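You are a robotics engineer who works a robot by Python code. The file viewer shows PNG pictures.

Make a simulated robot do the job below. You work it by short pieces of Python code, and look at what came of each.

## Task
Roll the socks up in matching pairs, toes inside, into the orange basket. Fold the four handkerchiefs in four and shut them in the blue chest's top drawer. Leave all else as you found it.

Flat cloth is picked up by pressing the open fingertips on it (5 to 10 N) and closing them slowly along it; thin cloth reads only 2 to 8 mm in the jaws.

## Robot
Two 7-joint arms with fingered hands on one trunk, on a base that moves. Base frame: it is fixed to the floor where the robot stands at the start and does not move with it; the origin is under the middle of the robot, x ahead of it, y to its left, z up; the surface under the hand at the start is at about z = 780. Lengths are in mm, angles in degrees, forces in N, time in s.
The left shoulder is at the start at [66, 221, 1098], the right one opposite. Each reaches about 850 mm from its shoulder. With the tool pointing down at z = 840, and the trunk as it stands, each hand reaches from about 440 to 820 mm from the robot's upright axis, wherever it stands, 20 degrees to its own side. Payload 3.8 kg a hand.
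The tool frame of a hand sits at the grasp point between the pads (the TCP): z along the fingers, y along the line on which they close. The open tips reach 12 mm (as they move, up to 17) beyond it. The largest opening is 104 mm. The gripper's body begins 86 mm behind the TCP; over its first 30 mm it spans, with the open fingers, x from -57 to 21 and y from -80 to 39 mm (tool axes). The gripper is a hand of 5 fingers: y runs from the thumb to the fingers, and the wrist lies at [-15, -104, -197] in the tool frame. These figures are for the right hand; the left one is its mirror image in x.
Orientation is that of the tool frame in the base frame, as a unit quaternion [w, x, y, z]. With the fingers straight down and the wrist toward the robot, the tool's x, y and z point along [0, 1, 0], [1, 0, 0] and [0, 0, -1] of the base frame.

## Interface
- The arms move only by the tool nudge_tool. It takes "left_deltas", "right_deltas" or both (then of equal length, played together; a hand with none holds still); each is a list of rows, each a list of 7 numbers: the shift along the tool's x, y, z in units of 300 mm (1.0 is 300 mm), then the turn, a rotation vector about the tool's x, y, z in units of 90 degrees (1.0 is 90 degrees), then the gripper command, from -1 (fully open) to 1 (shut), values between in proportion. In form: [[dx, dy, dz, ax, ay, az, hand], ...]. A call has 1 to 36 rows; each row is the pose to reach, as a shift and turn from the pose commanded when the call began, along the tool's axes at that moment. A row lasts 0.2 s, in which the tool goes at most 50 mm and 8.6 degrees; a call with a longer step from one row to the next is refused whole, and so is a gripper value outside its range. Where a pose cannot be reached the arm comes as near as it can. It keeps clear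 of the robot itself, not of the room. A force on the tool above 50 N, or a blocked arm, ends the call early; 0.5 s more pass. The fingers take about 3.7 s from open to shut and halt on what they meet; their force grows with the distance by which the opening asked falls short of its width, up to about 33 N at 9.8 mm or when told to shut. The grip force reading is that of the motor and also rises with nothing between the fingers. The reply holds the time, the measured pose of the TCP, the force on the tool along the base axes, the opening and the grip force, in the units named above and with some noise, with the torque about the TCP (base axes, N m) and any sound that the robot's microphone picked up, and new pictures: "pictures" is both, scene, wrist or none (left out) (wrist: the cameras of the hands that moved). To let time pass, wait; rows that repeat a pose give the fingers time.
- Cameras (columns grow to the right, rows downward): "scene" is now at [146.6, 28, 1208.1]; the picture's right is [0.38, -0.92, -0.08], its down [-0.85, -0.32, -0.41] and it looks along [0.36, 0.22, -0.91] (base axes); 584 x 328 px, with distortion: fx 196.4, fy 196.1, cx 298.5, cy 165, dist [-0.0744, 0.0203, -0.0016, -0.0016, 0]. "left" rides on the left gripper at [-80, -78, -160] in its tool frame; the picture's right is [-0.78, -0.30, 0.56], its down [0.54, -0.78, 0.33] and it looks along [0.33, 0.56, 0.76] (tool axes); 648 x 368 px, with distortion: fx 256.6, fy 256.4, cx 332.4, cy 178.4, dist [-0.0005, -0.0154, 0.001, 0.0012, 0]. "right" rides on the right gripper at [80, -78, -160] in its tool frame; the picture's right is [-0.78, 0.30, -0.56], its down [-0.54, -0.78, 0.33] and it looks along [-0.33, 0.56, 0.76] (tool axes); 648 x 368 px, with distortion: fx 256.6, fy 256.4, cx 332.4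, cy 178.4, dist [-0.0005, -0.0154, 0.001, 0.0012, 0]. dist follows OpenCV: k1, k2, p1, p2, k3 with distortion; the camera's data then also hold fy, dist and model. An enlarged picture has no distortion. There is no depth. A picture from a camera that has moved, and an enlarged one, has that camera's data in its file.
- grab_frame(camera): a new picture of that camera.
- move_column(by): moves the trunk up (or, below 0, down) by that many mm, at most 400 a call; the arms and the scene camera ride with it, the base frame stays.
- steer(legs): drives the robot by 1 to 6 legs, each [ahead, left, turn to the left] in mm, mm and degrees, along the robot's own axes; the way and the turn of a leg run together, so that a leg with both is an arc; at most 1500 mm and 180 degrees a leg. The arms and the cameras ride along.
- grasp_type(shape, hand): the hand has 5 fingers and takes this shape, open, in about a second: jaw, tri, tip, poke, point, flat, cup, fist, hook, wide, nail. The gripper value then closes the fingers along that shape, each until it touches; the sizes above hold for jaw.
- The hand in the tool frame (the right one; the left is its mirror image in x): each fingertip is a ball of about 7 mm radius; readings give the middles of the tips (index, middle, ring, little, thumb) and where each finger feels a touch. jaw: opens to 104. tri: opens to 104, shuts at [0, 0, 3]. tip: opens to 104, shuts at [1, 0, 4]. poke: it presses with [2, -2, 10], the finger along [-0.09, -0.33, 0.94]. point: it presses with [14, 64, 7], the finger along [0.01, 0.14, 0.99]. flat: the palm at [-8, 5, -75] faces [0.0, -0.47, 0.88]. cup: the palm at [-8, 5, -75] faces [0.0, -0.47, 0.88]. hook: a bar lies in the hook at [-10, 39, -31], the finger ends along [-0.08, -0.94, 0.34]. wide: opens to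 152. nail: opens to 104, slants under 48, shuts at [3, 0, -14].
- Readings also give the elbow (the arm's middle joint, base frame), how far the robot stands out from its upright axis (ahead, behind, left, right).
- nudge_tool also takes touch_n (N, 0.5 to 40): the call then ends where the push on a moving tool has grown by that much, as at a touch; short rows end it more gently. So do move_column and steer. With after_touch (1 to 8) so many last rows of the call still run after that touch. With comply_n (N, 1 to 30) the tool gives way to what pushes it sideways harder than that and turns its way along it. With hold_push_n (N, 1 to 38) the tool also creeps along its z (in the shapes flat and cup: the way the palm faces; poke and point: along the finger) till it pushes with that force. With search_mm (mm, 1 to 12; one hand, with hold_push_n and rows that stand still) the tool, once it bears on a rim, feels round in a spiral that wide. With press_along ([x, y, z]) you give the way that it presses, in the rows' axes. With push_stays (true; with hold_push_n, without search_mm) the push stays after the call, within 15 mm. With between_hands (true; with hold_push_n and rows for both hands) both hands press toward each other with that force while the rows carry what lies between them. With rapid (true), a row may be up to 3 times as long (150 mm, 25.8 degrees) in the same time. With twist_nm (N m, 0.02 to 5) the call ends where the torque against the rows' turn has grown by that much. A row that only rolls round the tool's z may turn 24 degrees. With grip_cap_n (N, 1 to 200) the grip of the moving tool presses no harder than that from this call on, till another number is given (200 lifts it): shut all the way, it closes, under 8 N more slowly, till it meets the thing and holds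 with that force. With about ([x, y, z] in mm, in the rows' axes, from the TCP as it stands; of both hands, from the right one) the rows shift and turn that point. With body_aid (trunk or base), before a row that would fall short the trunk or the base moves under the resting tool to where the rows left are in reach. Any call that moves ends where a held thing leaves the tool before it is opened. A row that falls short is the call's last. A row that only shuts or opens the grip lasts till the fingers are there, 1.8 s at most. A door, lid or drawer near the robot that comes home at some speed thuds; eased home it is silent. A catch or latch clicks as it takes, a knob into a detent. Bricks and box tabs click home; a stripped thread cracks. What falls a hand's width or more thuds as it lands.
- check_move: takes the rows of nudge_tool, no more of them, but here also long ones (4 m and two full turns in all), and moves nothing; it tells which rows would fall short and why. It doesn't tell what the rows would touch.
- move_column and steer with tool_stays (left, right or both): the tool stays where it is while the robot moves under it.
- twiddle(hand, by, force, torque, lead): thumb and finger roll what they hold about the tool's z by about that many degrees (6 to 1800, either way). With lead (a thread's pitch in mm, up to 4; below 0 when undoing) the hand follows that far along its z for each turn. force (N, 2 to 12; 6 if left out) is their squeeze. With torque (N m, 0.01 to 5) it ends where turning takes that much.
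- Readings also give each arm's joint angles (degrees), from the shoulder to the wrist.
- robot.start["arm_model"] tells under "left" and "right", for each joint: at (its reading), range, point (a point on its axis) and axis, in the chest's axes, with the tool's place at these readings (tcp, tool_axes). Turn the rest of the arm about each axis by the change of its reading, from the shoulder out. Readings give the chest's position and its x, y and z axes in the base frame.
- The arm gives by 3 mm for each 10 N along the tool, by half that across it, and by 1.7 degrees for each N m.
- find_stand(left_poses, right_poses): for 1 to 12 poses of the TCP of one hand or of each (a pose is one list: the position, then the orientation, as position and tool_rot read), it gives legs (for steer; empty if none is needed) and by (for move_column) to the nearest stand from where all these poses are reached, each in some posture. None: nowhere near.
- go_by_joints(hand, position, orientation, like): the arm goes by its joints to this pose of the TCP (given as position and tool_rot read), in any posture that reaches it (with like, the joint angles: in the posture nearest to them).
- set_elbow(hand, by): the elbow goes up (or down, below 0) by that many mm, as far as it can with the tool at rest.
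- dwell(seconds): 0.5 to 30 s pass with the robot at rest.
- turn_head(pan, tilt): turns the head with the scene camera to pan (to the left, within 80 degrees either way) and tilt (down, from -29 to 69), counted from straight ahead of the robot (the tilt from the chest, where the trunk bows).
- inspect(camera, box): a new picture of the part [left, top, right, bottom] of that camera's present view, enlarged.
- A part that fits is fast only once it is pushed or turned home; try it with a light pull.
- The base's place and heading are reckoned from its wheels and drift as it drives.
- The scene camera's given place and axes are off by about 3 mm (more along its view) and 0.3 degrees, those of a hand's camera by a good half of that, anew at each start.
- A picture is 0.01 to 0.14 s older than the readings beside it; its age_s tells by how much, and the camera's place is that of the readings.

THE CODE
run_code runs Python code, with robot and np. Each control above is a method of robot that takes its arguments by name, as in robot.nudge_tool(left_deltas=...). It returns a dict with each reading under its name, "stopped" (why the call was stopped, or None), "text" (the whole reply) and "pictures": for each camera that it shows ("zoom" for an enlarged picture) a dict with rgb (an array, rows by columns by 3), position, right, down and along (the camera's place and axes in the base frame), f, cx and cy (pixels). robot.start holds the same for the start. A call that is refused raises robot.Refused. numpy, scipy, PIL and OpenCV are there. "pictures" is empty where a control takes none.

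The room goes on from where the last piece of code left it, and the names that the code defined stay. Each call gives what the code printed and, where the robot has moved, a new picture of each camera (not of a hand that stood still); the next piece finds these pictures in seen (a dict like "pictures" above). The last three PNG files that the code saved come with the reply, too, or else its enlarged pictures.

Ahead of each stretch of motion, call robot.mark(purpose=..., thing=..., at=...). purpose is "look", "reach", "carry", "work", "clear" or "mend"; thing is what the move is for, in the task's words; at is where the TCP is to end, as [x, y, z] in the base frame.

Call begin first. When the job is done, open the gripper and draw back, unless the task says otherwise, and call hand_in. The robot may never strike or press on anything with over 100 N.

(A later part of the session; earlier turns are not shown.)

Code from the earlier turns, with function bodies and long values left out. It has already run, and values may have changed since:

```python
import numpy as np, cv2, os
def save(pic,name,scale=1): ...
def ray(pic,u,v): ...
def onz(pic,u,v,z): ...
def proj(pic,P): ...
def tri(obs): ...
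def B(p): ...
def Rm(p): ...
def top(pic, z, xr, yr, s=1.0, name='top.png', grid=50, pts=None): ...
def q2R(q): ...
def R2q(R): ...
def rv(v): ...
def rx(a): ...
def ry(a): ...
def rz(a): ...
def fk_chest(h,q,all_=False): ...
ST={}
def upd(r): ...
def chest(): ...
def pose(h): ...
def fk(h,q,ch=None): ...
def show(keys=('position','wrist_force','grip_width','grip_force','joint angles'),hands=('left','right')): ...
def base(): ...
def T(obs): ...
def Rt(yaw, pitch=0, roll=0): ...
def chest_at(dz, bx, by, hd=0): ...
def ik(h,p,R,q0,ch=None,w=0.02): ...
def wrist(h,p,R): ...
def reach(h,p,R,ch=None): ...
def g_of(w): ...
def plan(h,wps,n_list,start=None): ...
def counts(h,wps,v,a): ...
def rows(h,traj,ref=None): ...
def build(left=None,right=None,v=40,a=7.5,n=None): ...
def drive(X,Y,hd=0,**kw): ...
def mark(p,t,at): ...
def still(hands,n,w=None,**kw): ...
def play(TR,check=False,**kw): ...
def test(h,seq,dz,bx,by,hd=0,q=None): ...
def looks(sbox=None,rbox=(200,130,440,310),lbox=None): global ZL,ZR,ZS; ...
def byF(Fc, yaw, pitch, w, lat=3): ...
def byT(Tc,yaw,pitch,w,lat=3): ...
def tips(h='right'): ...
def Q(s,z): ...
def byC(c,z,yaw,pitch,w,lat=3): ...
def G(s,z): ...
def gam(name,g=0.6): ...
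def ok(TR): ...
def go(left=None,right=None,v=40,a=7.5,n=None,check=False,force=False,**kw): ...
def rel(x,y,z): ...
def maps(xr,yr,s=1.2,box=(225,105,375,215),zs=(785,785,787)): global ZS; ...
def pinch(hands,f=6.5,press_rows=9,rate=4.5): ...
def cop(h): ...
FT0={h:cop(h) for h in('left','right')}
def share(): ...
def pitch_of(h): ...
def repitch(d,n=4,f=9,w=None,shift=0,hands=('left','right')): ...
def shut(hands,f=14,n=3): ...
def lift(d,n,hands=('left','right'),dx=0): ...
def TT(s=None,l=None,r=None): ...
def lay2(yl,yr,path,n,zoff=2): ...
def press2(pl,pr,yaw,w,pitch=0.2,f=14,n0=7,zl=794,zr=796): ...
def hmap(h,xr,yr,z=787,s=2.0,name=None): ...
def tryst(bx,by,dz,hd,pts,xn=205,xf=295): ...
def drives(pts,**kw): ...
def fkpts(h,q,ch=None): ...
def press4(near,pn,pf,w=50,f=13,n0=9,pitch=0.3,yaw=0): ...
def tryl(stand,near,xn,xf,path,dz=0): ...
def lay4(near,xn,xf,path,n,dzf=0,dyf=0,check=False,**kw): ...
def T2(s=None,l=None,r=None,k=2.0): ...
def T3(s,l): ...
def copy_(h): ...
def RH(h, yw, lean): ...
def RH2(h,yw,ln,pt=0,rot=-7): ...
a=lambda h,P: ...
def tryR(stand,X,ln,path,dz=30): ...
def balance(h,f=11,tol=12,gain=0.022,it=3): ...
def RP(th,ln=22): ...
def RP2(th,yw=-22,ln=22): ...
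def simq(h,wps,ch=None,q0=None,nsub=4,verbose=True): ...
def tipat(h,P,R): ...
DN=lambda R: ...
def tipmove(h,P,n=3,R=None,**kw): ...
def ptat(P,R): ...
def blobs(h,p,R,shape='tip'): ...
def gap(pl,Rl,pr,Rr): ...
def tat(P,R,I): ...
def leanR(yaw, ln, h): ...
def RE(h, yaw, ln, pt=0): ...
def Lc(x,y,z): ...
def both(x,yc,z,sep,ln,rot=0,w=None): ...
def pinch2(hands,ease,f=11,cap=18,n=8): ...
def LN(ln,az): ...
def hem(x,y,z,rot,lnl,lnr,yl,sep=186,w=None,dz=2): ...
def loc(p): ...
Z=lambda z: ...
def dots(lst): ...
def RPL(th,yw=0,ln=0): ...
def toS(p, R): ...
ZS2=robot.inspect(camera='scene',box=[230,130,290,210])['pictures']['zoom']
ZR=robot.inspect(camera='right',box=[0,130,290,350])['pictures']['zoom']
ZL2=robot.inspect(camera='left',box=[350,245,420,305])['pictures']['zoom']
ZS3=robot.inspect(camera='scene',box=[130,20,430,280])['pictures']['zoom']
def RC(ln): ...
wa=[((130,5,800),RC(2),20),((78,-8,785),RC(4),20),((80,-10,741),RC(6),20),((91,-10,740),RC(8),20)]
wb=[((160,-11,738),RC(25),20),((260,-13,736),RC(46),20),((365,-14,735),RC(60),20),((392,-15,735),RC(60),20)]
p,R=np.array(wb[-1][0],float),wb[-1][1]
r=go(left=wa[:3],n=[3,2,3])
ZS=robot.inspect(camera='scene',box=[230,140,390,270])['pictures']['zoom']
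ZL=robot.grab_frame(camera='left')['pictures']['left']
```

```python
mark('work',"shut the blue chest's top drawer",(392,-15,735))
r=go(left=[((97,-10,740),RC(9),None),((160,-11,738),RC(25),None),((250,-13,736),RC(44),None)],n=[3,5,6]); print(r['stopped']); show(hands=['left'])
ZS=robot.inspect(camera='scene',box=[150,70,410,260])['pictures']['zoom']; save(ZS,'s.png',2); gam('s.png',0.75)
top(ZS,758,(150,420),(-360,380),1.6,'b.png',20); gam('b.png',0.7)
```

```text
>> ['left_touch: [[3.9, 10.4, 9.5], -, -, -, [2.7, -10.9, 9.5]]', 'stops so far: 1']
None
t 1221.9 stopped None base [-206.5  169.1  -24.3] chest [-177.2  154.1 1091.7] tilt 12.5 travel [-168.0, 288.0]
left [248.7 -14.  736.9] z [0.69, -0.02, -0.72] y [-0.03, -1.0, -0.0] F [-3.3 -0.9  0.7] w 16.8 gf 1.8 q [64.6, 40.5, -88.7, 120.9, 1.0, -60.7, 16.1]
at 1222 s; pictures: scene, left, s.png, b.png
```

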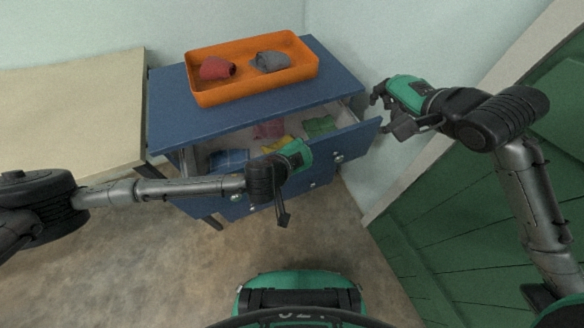

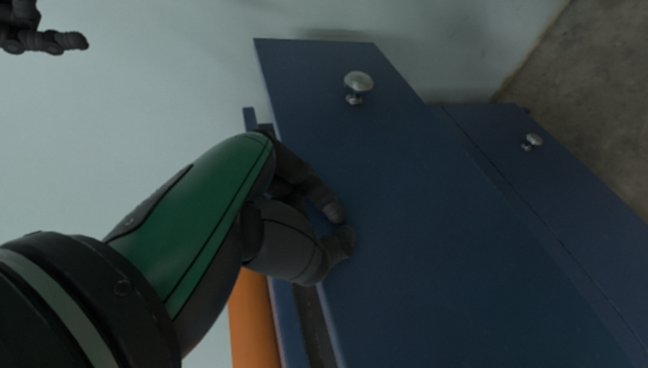

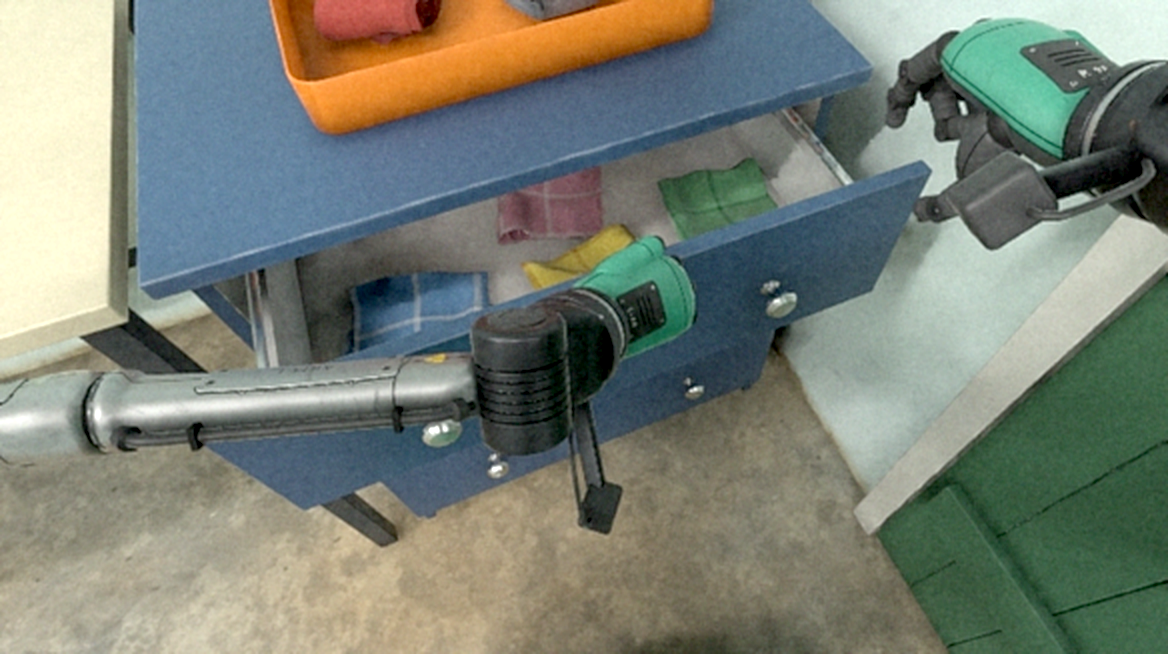

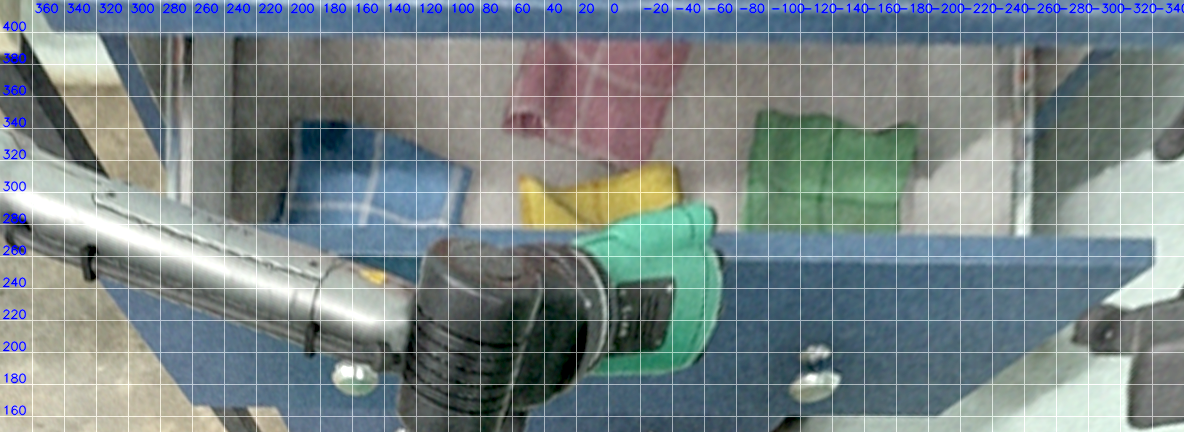

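```python
r=go(left=[((345,-14,735),RC(58),None),((368,-15,735),RC(60),None)],n=[6,3]); print(r['stopped']); show(hands=['left'])
r=go(left=[((404,-15.5,735),RC(60),None)],n=[12],touch_n=6); print(r['stopped']); show(hands=['left'])
print([l for l in r['text'].split('\n') if 'sound' in l or 'hear' in l])
ZS=robot.inspect(camera='scene',box=[130,70,390,240])['pictures']['zoom']; save(ZS,'s.png',2); gam('s.png',0.75)
ZL=robot.inspect(camera='left',box=[130,0,500,368])['pictures']['zoom']; save(ZL,'l.png',2); gam('l.png',0.7)
```

```text
>> ['left_touch: [[5.1, 13.5, 9.9], -, -, -, [3.7, -14.1, 10.4]]', 'stops so far: 1']
None
t 1224.2 stopped None base [-206.5  169.2  -24.3] chest [-177.4  154.1 1091.7] tilt 12.5 travel [-168.0, 288.0]
left [368.4 -14.4 735.8] z [0.87, -0.01, -0.49] y [-0.01, -1.0, -0.0] F [-3.4 -0.5  0.8] w 18.8 gf 1.7 q [65.5, 39.8, -88.0, 104.4, -14.1, -49.1, 16.7]
  >> ['left_touch: [-, -, -, -, [4.6, -19.0, 11.7]]', 'heard: click', 'stops so far: 1', "stopped in row 9 (left hand): the force on the tool changed by as much as was asked; the commanded pose now lies on the row's line, as far along as the tool got"]
stopped in row 9 (left hand): the force on the tool changed by as much as was asked; the commanded pose now lies on the row's line, as far along as the tool got
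t 1226.5 stopped stopped in row 9 (left hand): the force on the tool changed by as much as was asked; the commanded pose now lies on the row's line, as far along as the tool got base [-206.5  169.2  -24.3] chest [-177.6  154.3 1091.7] tilt 12.4 travel [-168.0, 288.0]
left [386.5 -15.5 735.6] z [0.87, -0.01, -0.5] y [-0.01, -1.0, 0.0] F [-2.6 -0.3  1.1] w 19.5 gf 0.0 q [66.3, 39.5, -87.2, 101.4, -12.7, -46.2, 16.0]
['heard: click']
at 1226 s; pictures: scene, left, s.png, l.png
```

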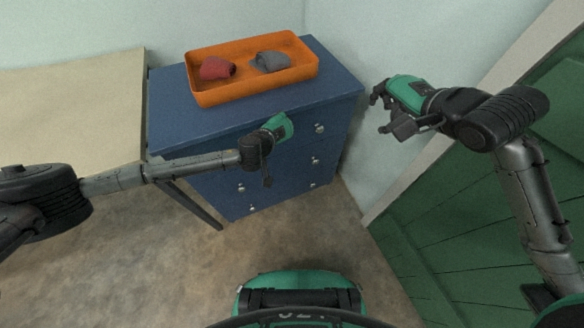

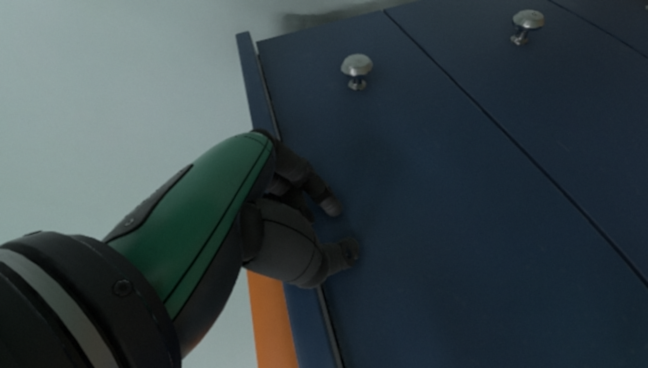

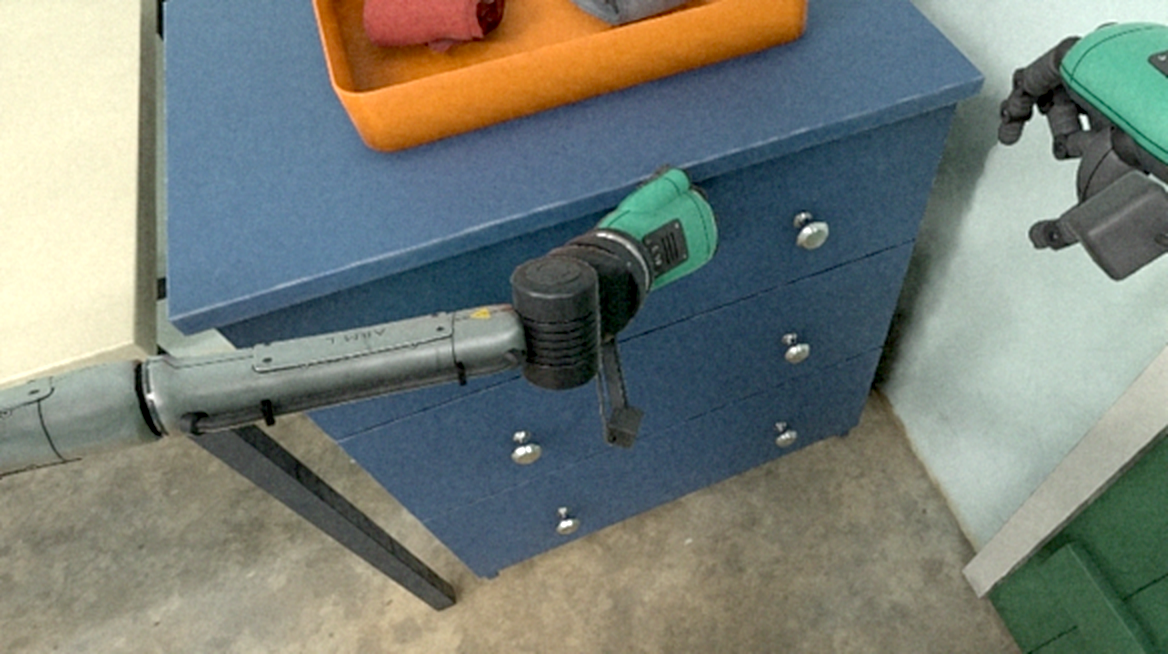

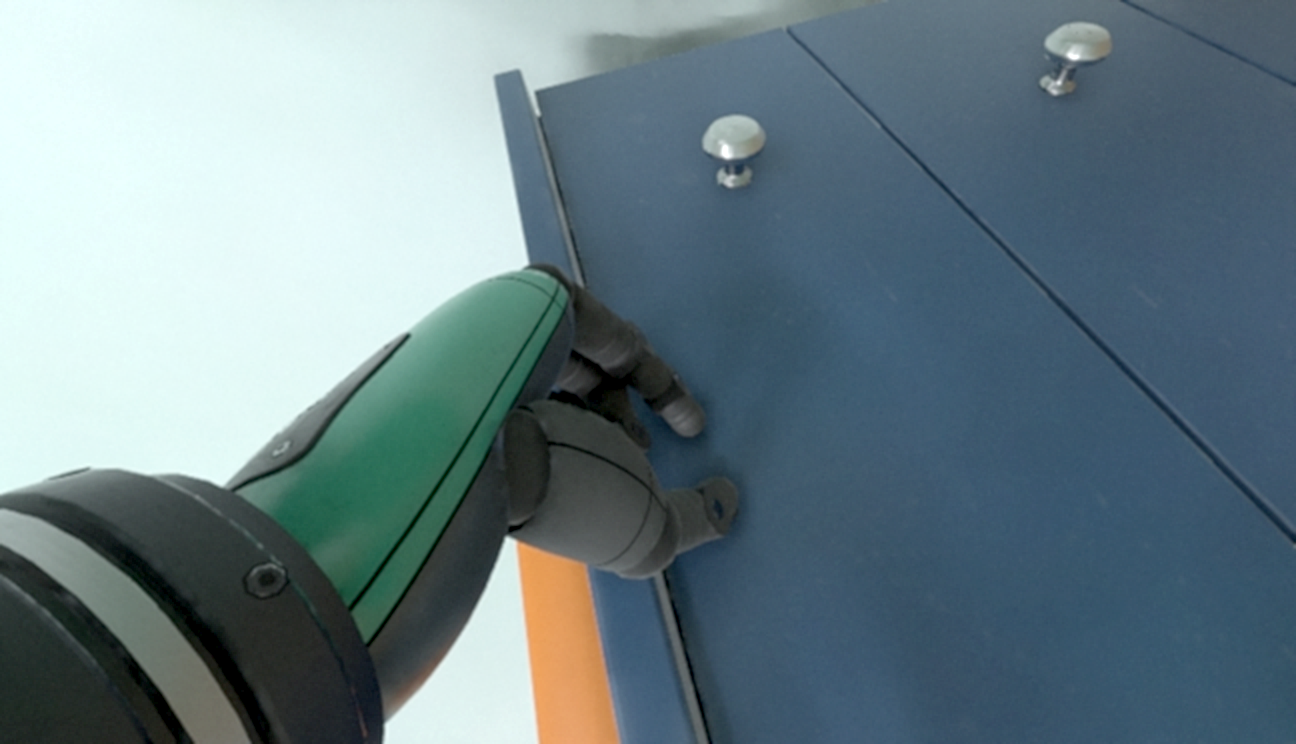

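```python
mark('clear',"blue chest's top drawer",(230,120,830))
pr,Rr=pose('right')
wl=[((345,-10,742),RC(58),40),((235,110,830),RPL(0,15,30),104)]
wr=[(pr,Rr,65),(pr,Rr,104)]
simq('left',wl)
r=go(left=wl,right=wr,n=[3,9]); print(r['stopped']); show()
ZS=robot.inspect(camera='scene',box=[175,20,330,115])['pictures']['zoom']; save(ZS,'s.png',2)
ZR=robot.inspect(camera='right',box=[100,0,340,130])['pictures']['zoom']; save(ZR,'r.png',2)
ZS2=robot.inspect(camera='scene',box=[130,70,390,240])['pictures']['zoom']; save(ZS2,'s2.png',2); gam('s2.png',0.75)
```

```text
left [345. -10. 742.] err 0.0 0.0 q [ 65.  41. -88. 110. -11. -52.  15.] elbow [194. 416. 940.] wrist [188.  97. 859.]
left [235. 110. 830.] err 7.0 1.9 q [ 74.  63. -79. 143.  30. -72.  24.] elbow [ 180.  506. 1013.] wrist [ 135.  180. 1011.]
CHECK: ['left hand would fall short: row 12 (row 12: joint 4 at its end (1 is at the shoulder); short by 9.0 mm and 1.0 degrees; the last pose is in reach with the trunk moved by 50.0 mm; with body_aid the robot looks for a place from which the rows are in reach)']
Traceback (most recent call last):
  File "code418", line 6, in <module>
    r=go(left=wl,right=wr,n=[3,9]); print(r['stopped']); show()
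  File "code85", line 11, in go
    if not force and not ok(TR): raise RuntimeError('out of reach')
                                 ^^^^^^^^^^^^^^^^^^^^^^^^^^^^^^^^^^
RuntimeError: out of reach
at 1226 s; pictures: scene
```

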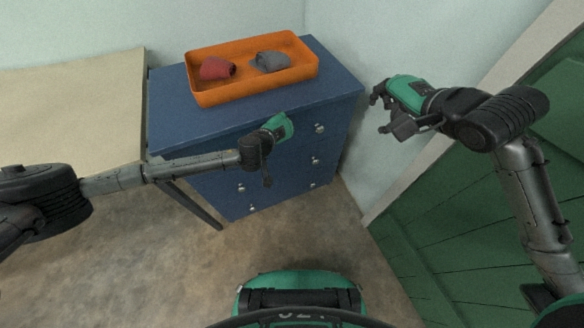

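```python
mark('clear',"blue chest's top drawer",(215,20,790))
wl=[((345,-10,742),RC(58),40),((215,20,790),RPL(0,0,35),104)]
simq('left',wl); print(gap(np.array(wl[-1][0],float),wl[-1][1],pr,Rr))
r=go(left=wl,right=wr,n=[3,9]); print(r['stopped']); show()
ZS=robot.inspect(camera='scene',box=[175,20,330,115])['pictures']['zoom']; save(ZS,'s.png',2)
ZR=robot.inspect(camera='right',box=[100,0,340,130])['pictures']['zoom']; save(ZR,'r.png',2)
ZS2=robot.inspect(camera='scene',box=[130,70,390,240])['pictures']['zoom']; save(ZS2,'s2.png',2); gam('s2.png',0.75)
```

```text
left [345. -10. 742.] err 0.0 0.0 q [ 65.  41. -88. 110. -11. -52.  15.] elbow [194. 416. 940.] wrist [188.  97. 859.]
left [215.  20. 790.] err 0.0 0.0 q [ 68.  48. -84. 134.  17. -66.  16.] elbow [197. 443. 965.] wrist [114. 124. 960.]
[(np.float64(140.0), 5, 0), (np.float64(142.0), 3, 0), (np.float64(142.0), 4, 0), (np.float64(157.0), 6, 0)]
  >> ['stops so far: 1']
None
t 1229.3 stopped None base [-206.5  169.2  -24.3] chest [-177.6  154.5 1092.2] tilt 12.4 travel [-168.0, 288.0]
left [216.5  21.3 790.7] z [0.57, -0.0, -0.82] y [-0.0, -1.0, -0.0] F [-0.2 -0.5  0.6] w 91.1 gf 0.0 q [68.8, 48.5, -83.7, 134.2, 17.8, -65.8, 15.6]
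right [ 164.3 -186.8  903.4] z [0.37, -0.07, -0.93] y [0.91, -0.17, 0.37] F [0.2 0.3 0.9] w 103.0 gf 0.1 q [17.5, 39.2, -7.9, 143.2, 25.5, -75.7, 26.0]
at 1231 s; pictures: scene, right, left, s.png, r.png, s2.png
```

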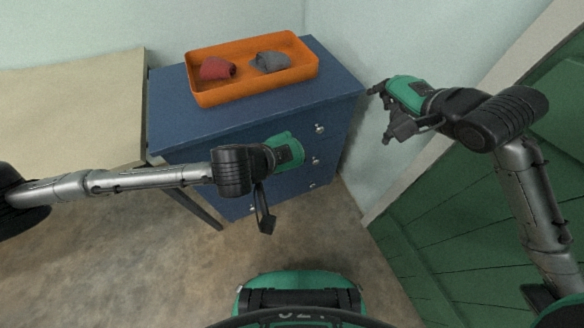

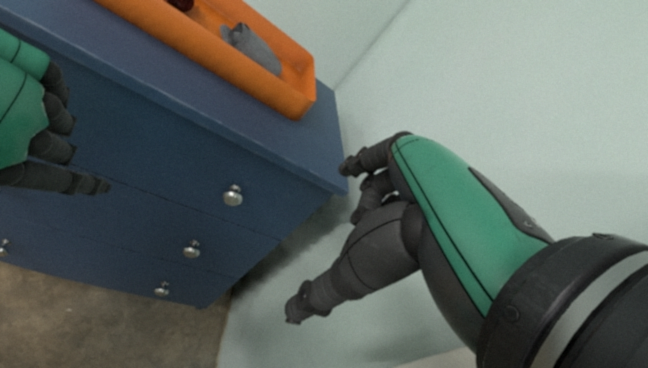

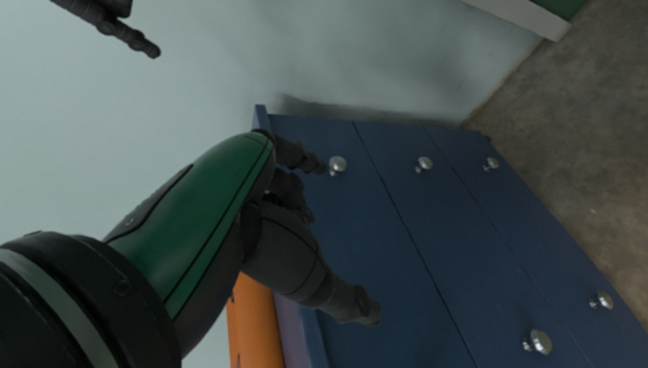

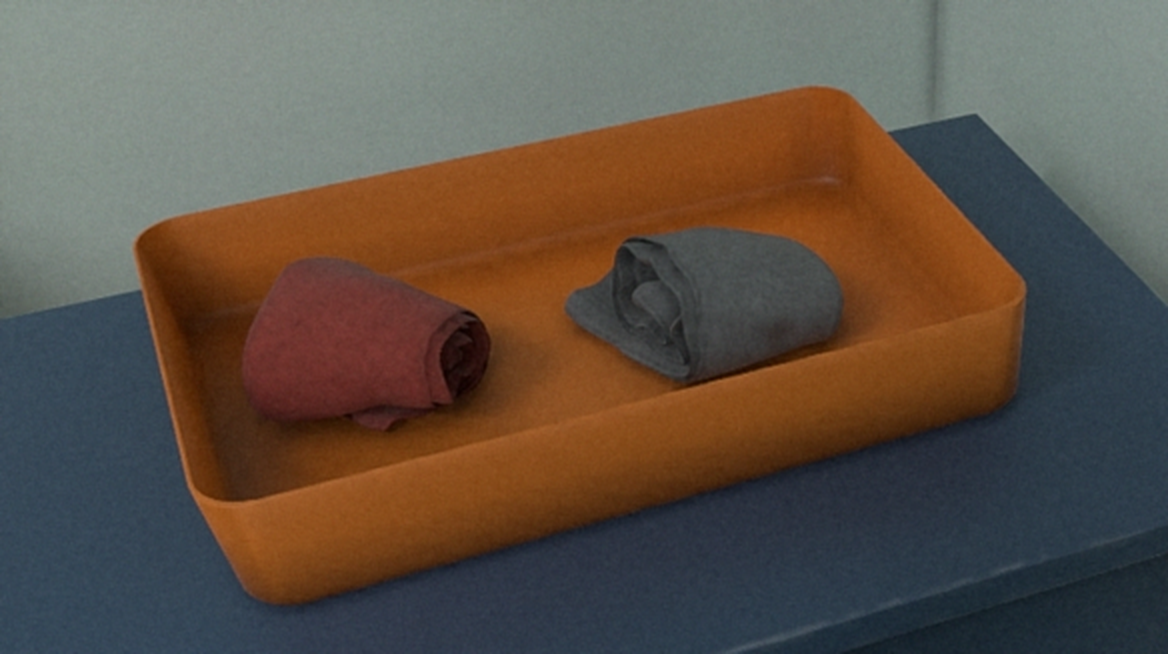

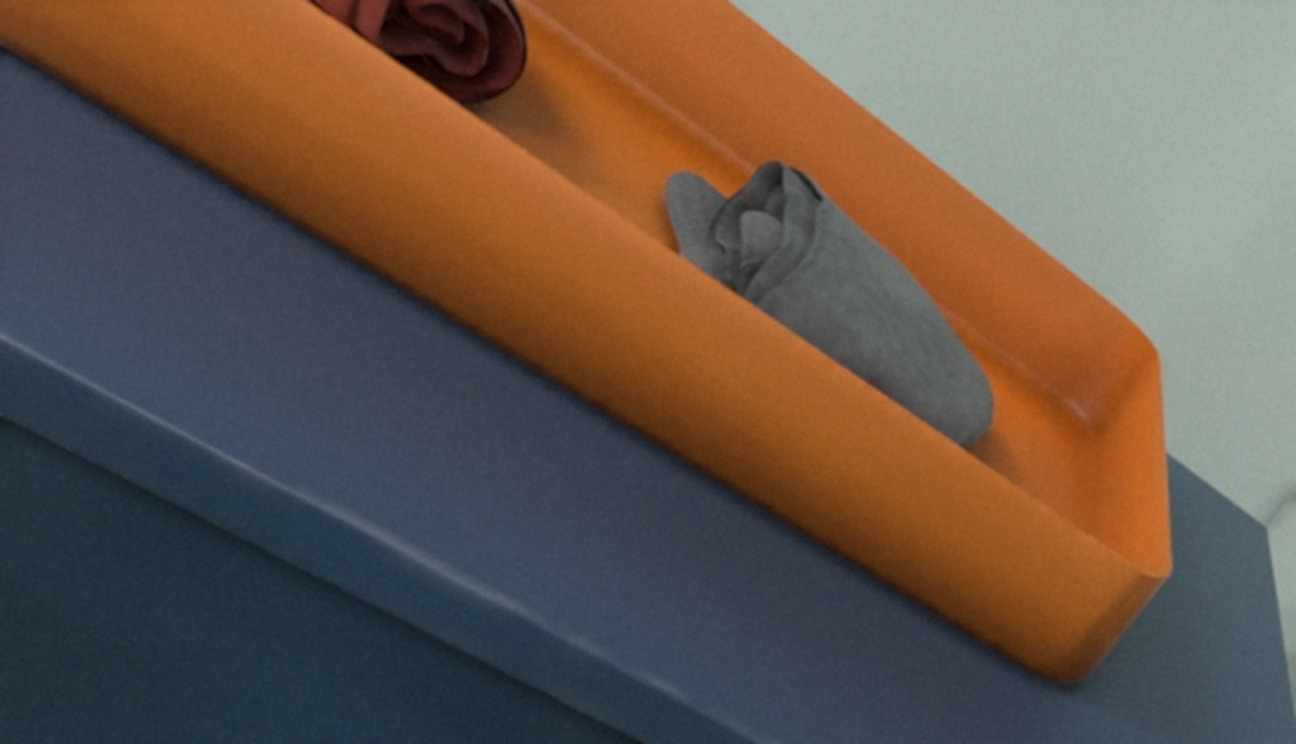

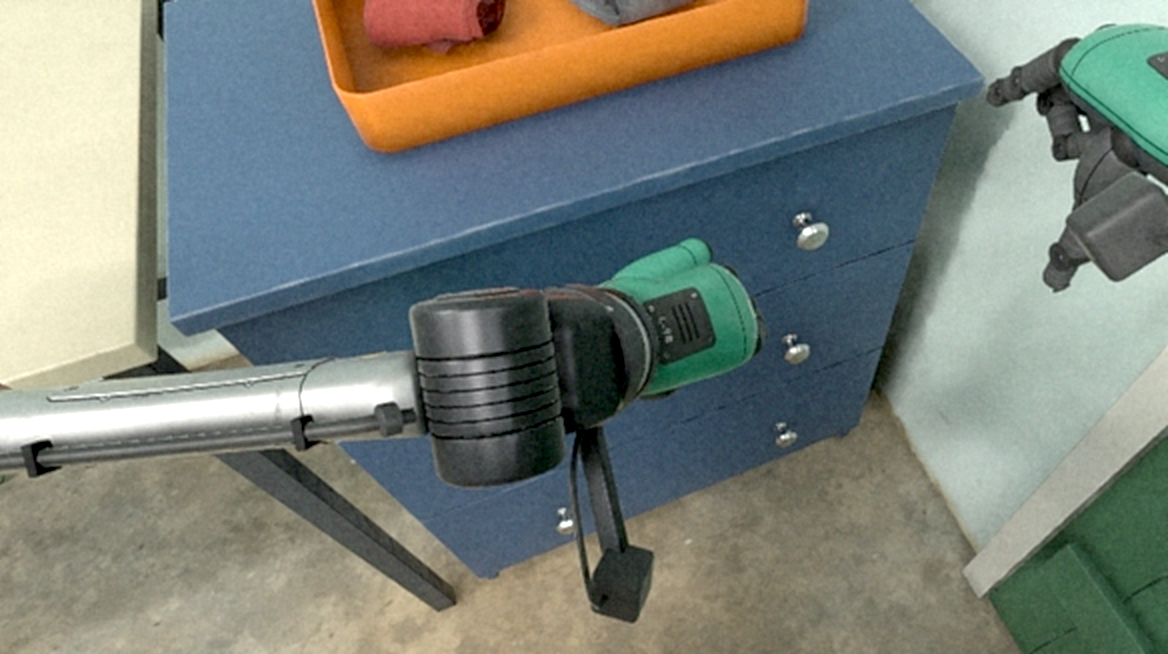

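Request:
hand_in()

```text
Handed in.
```

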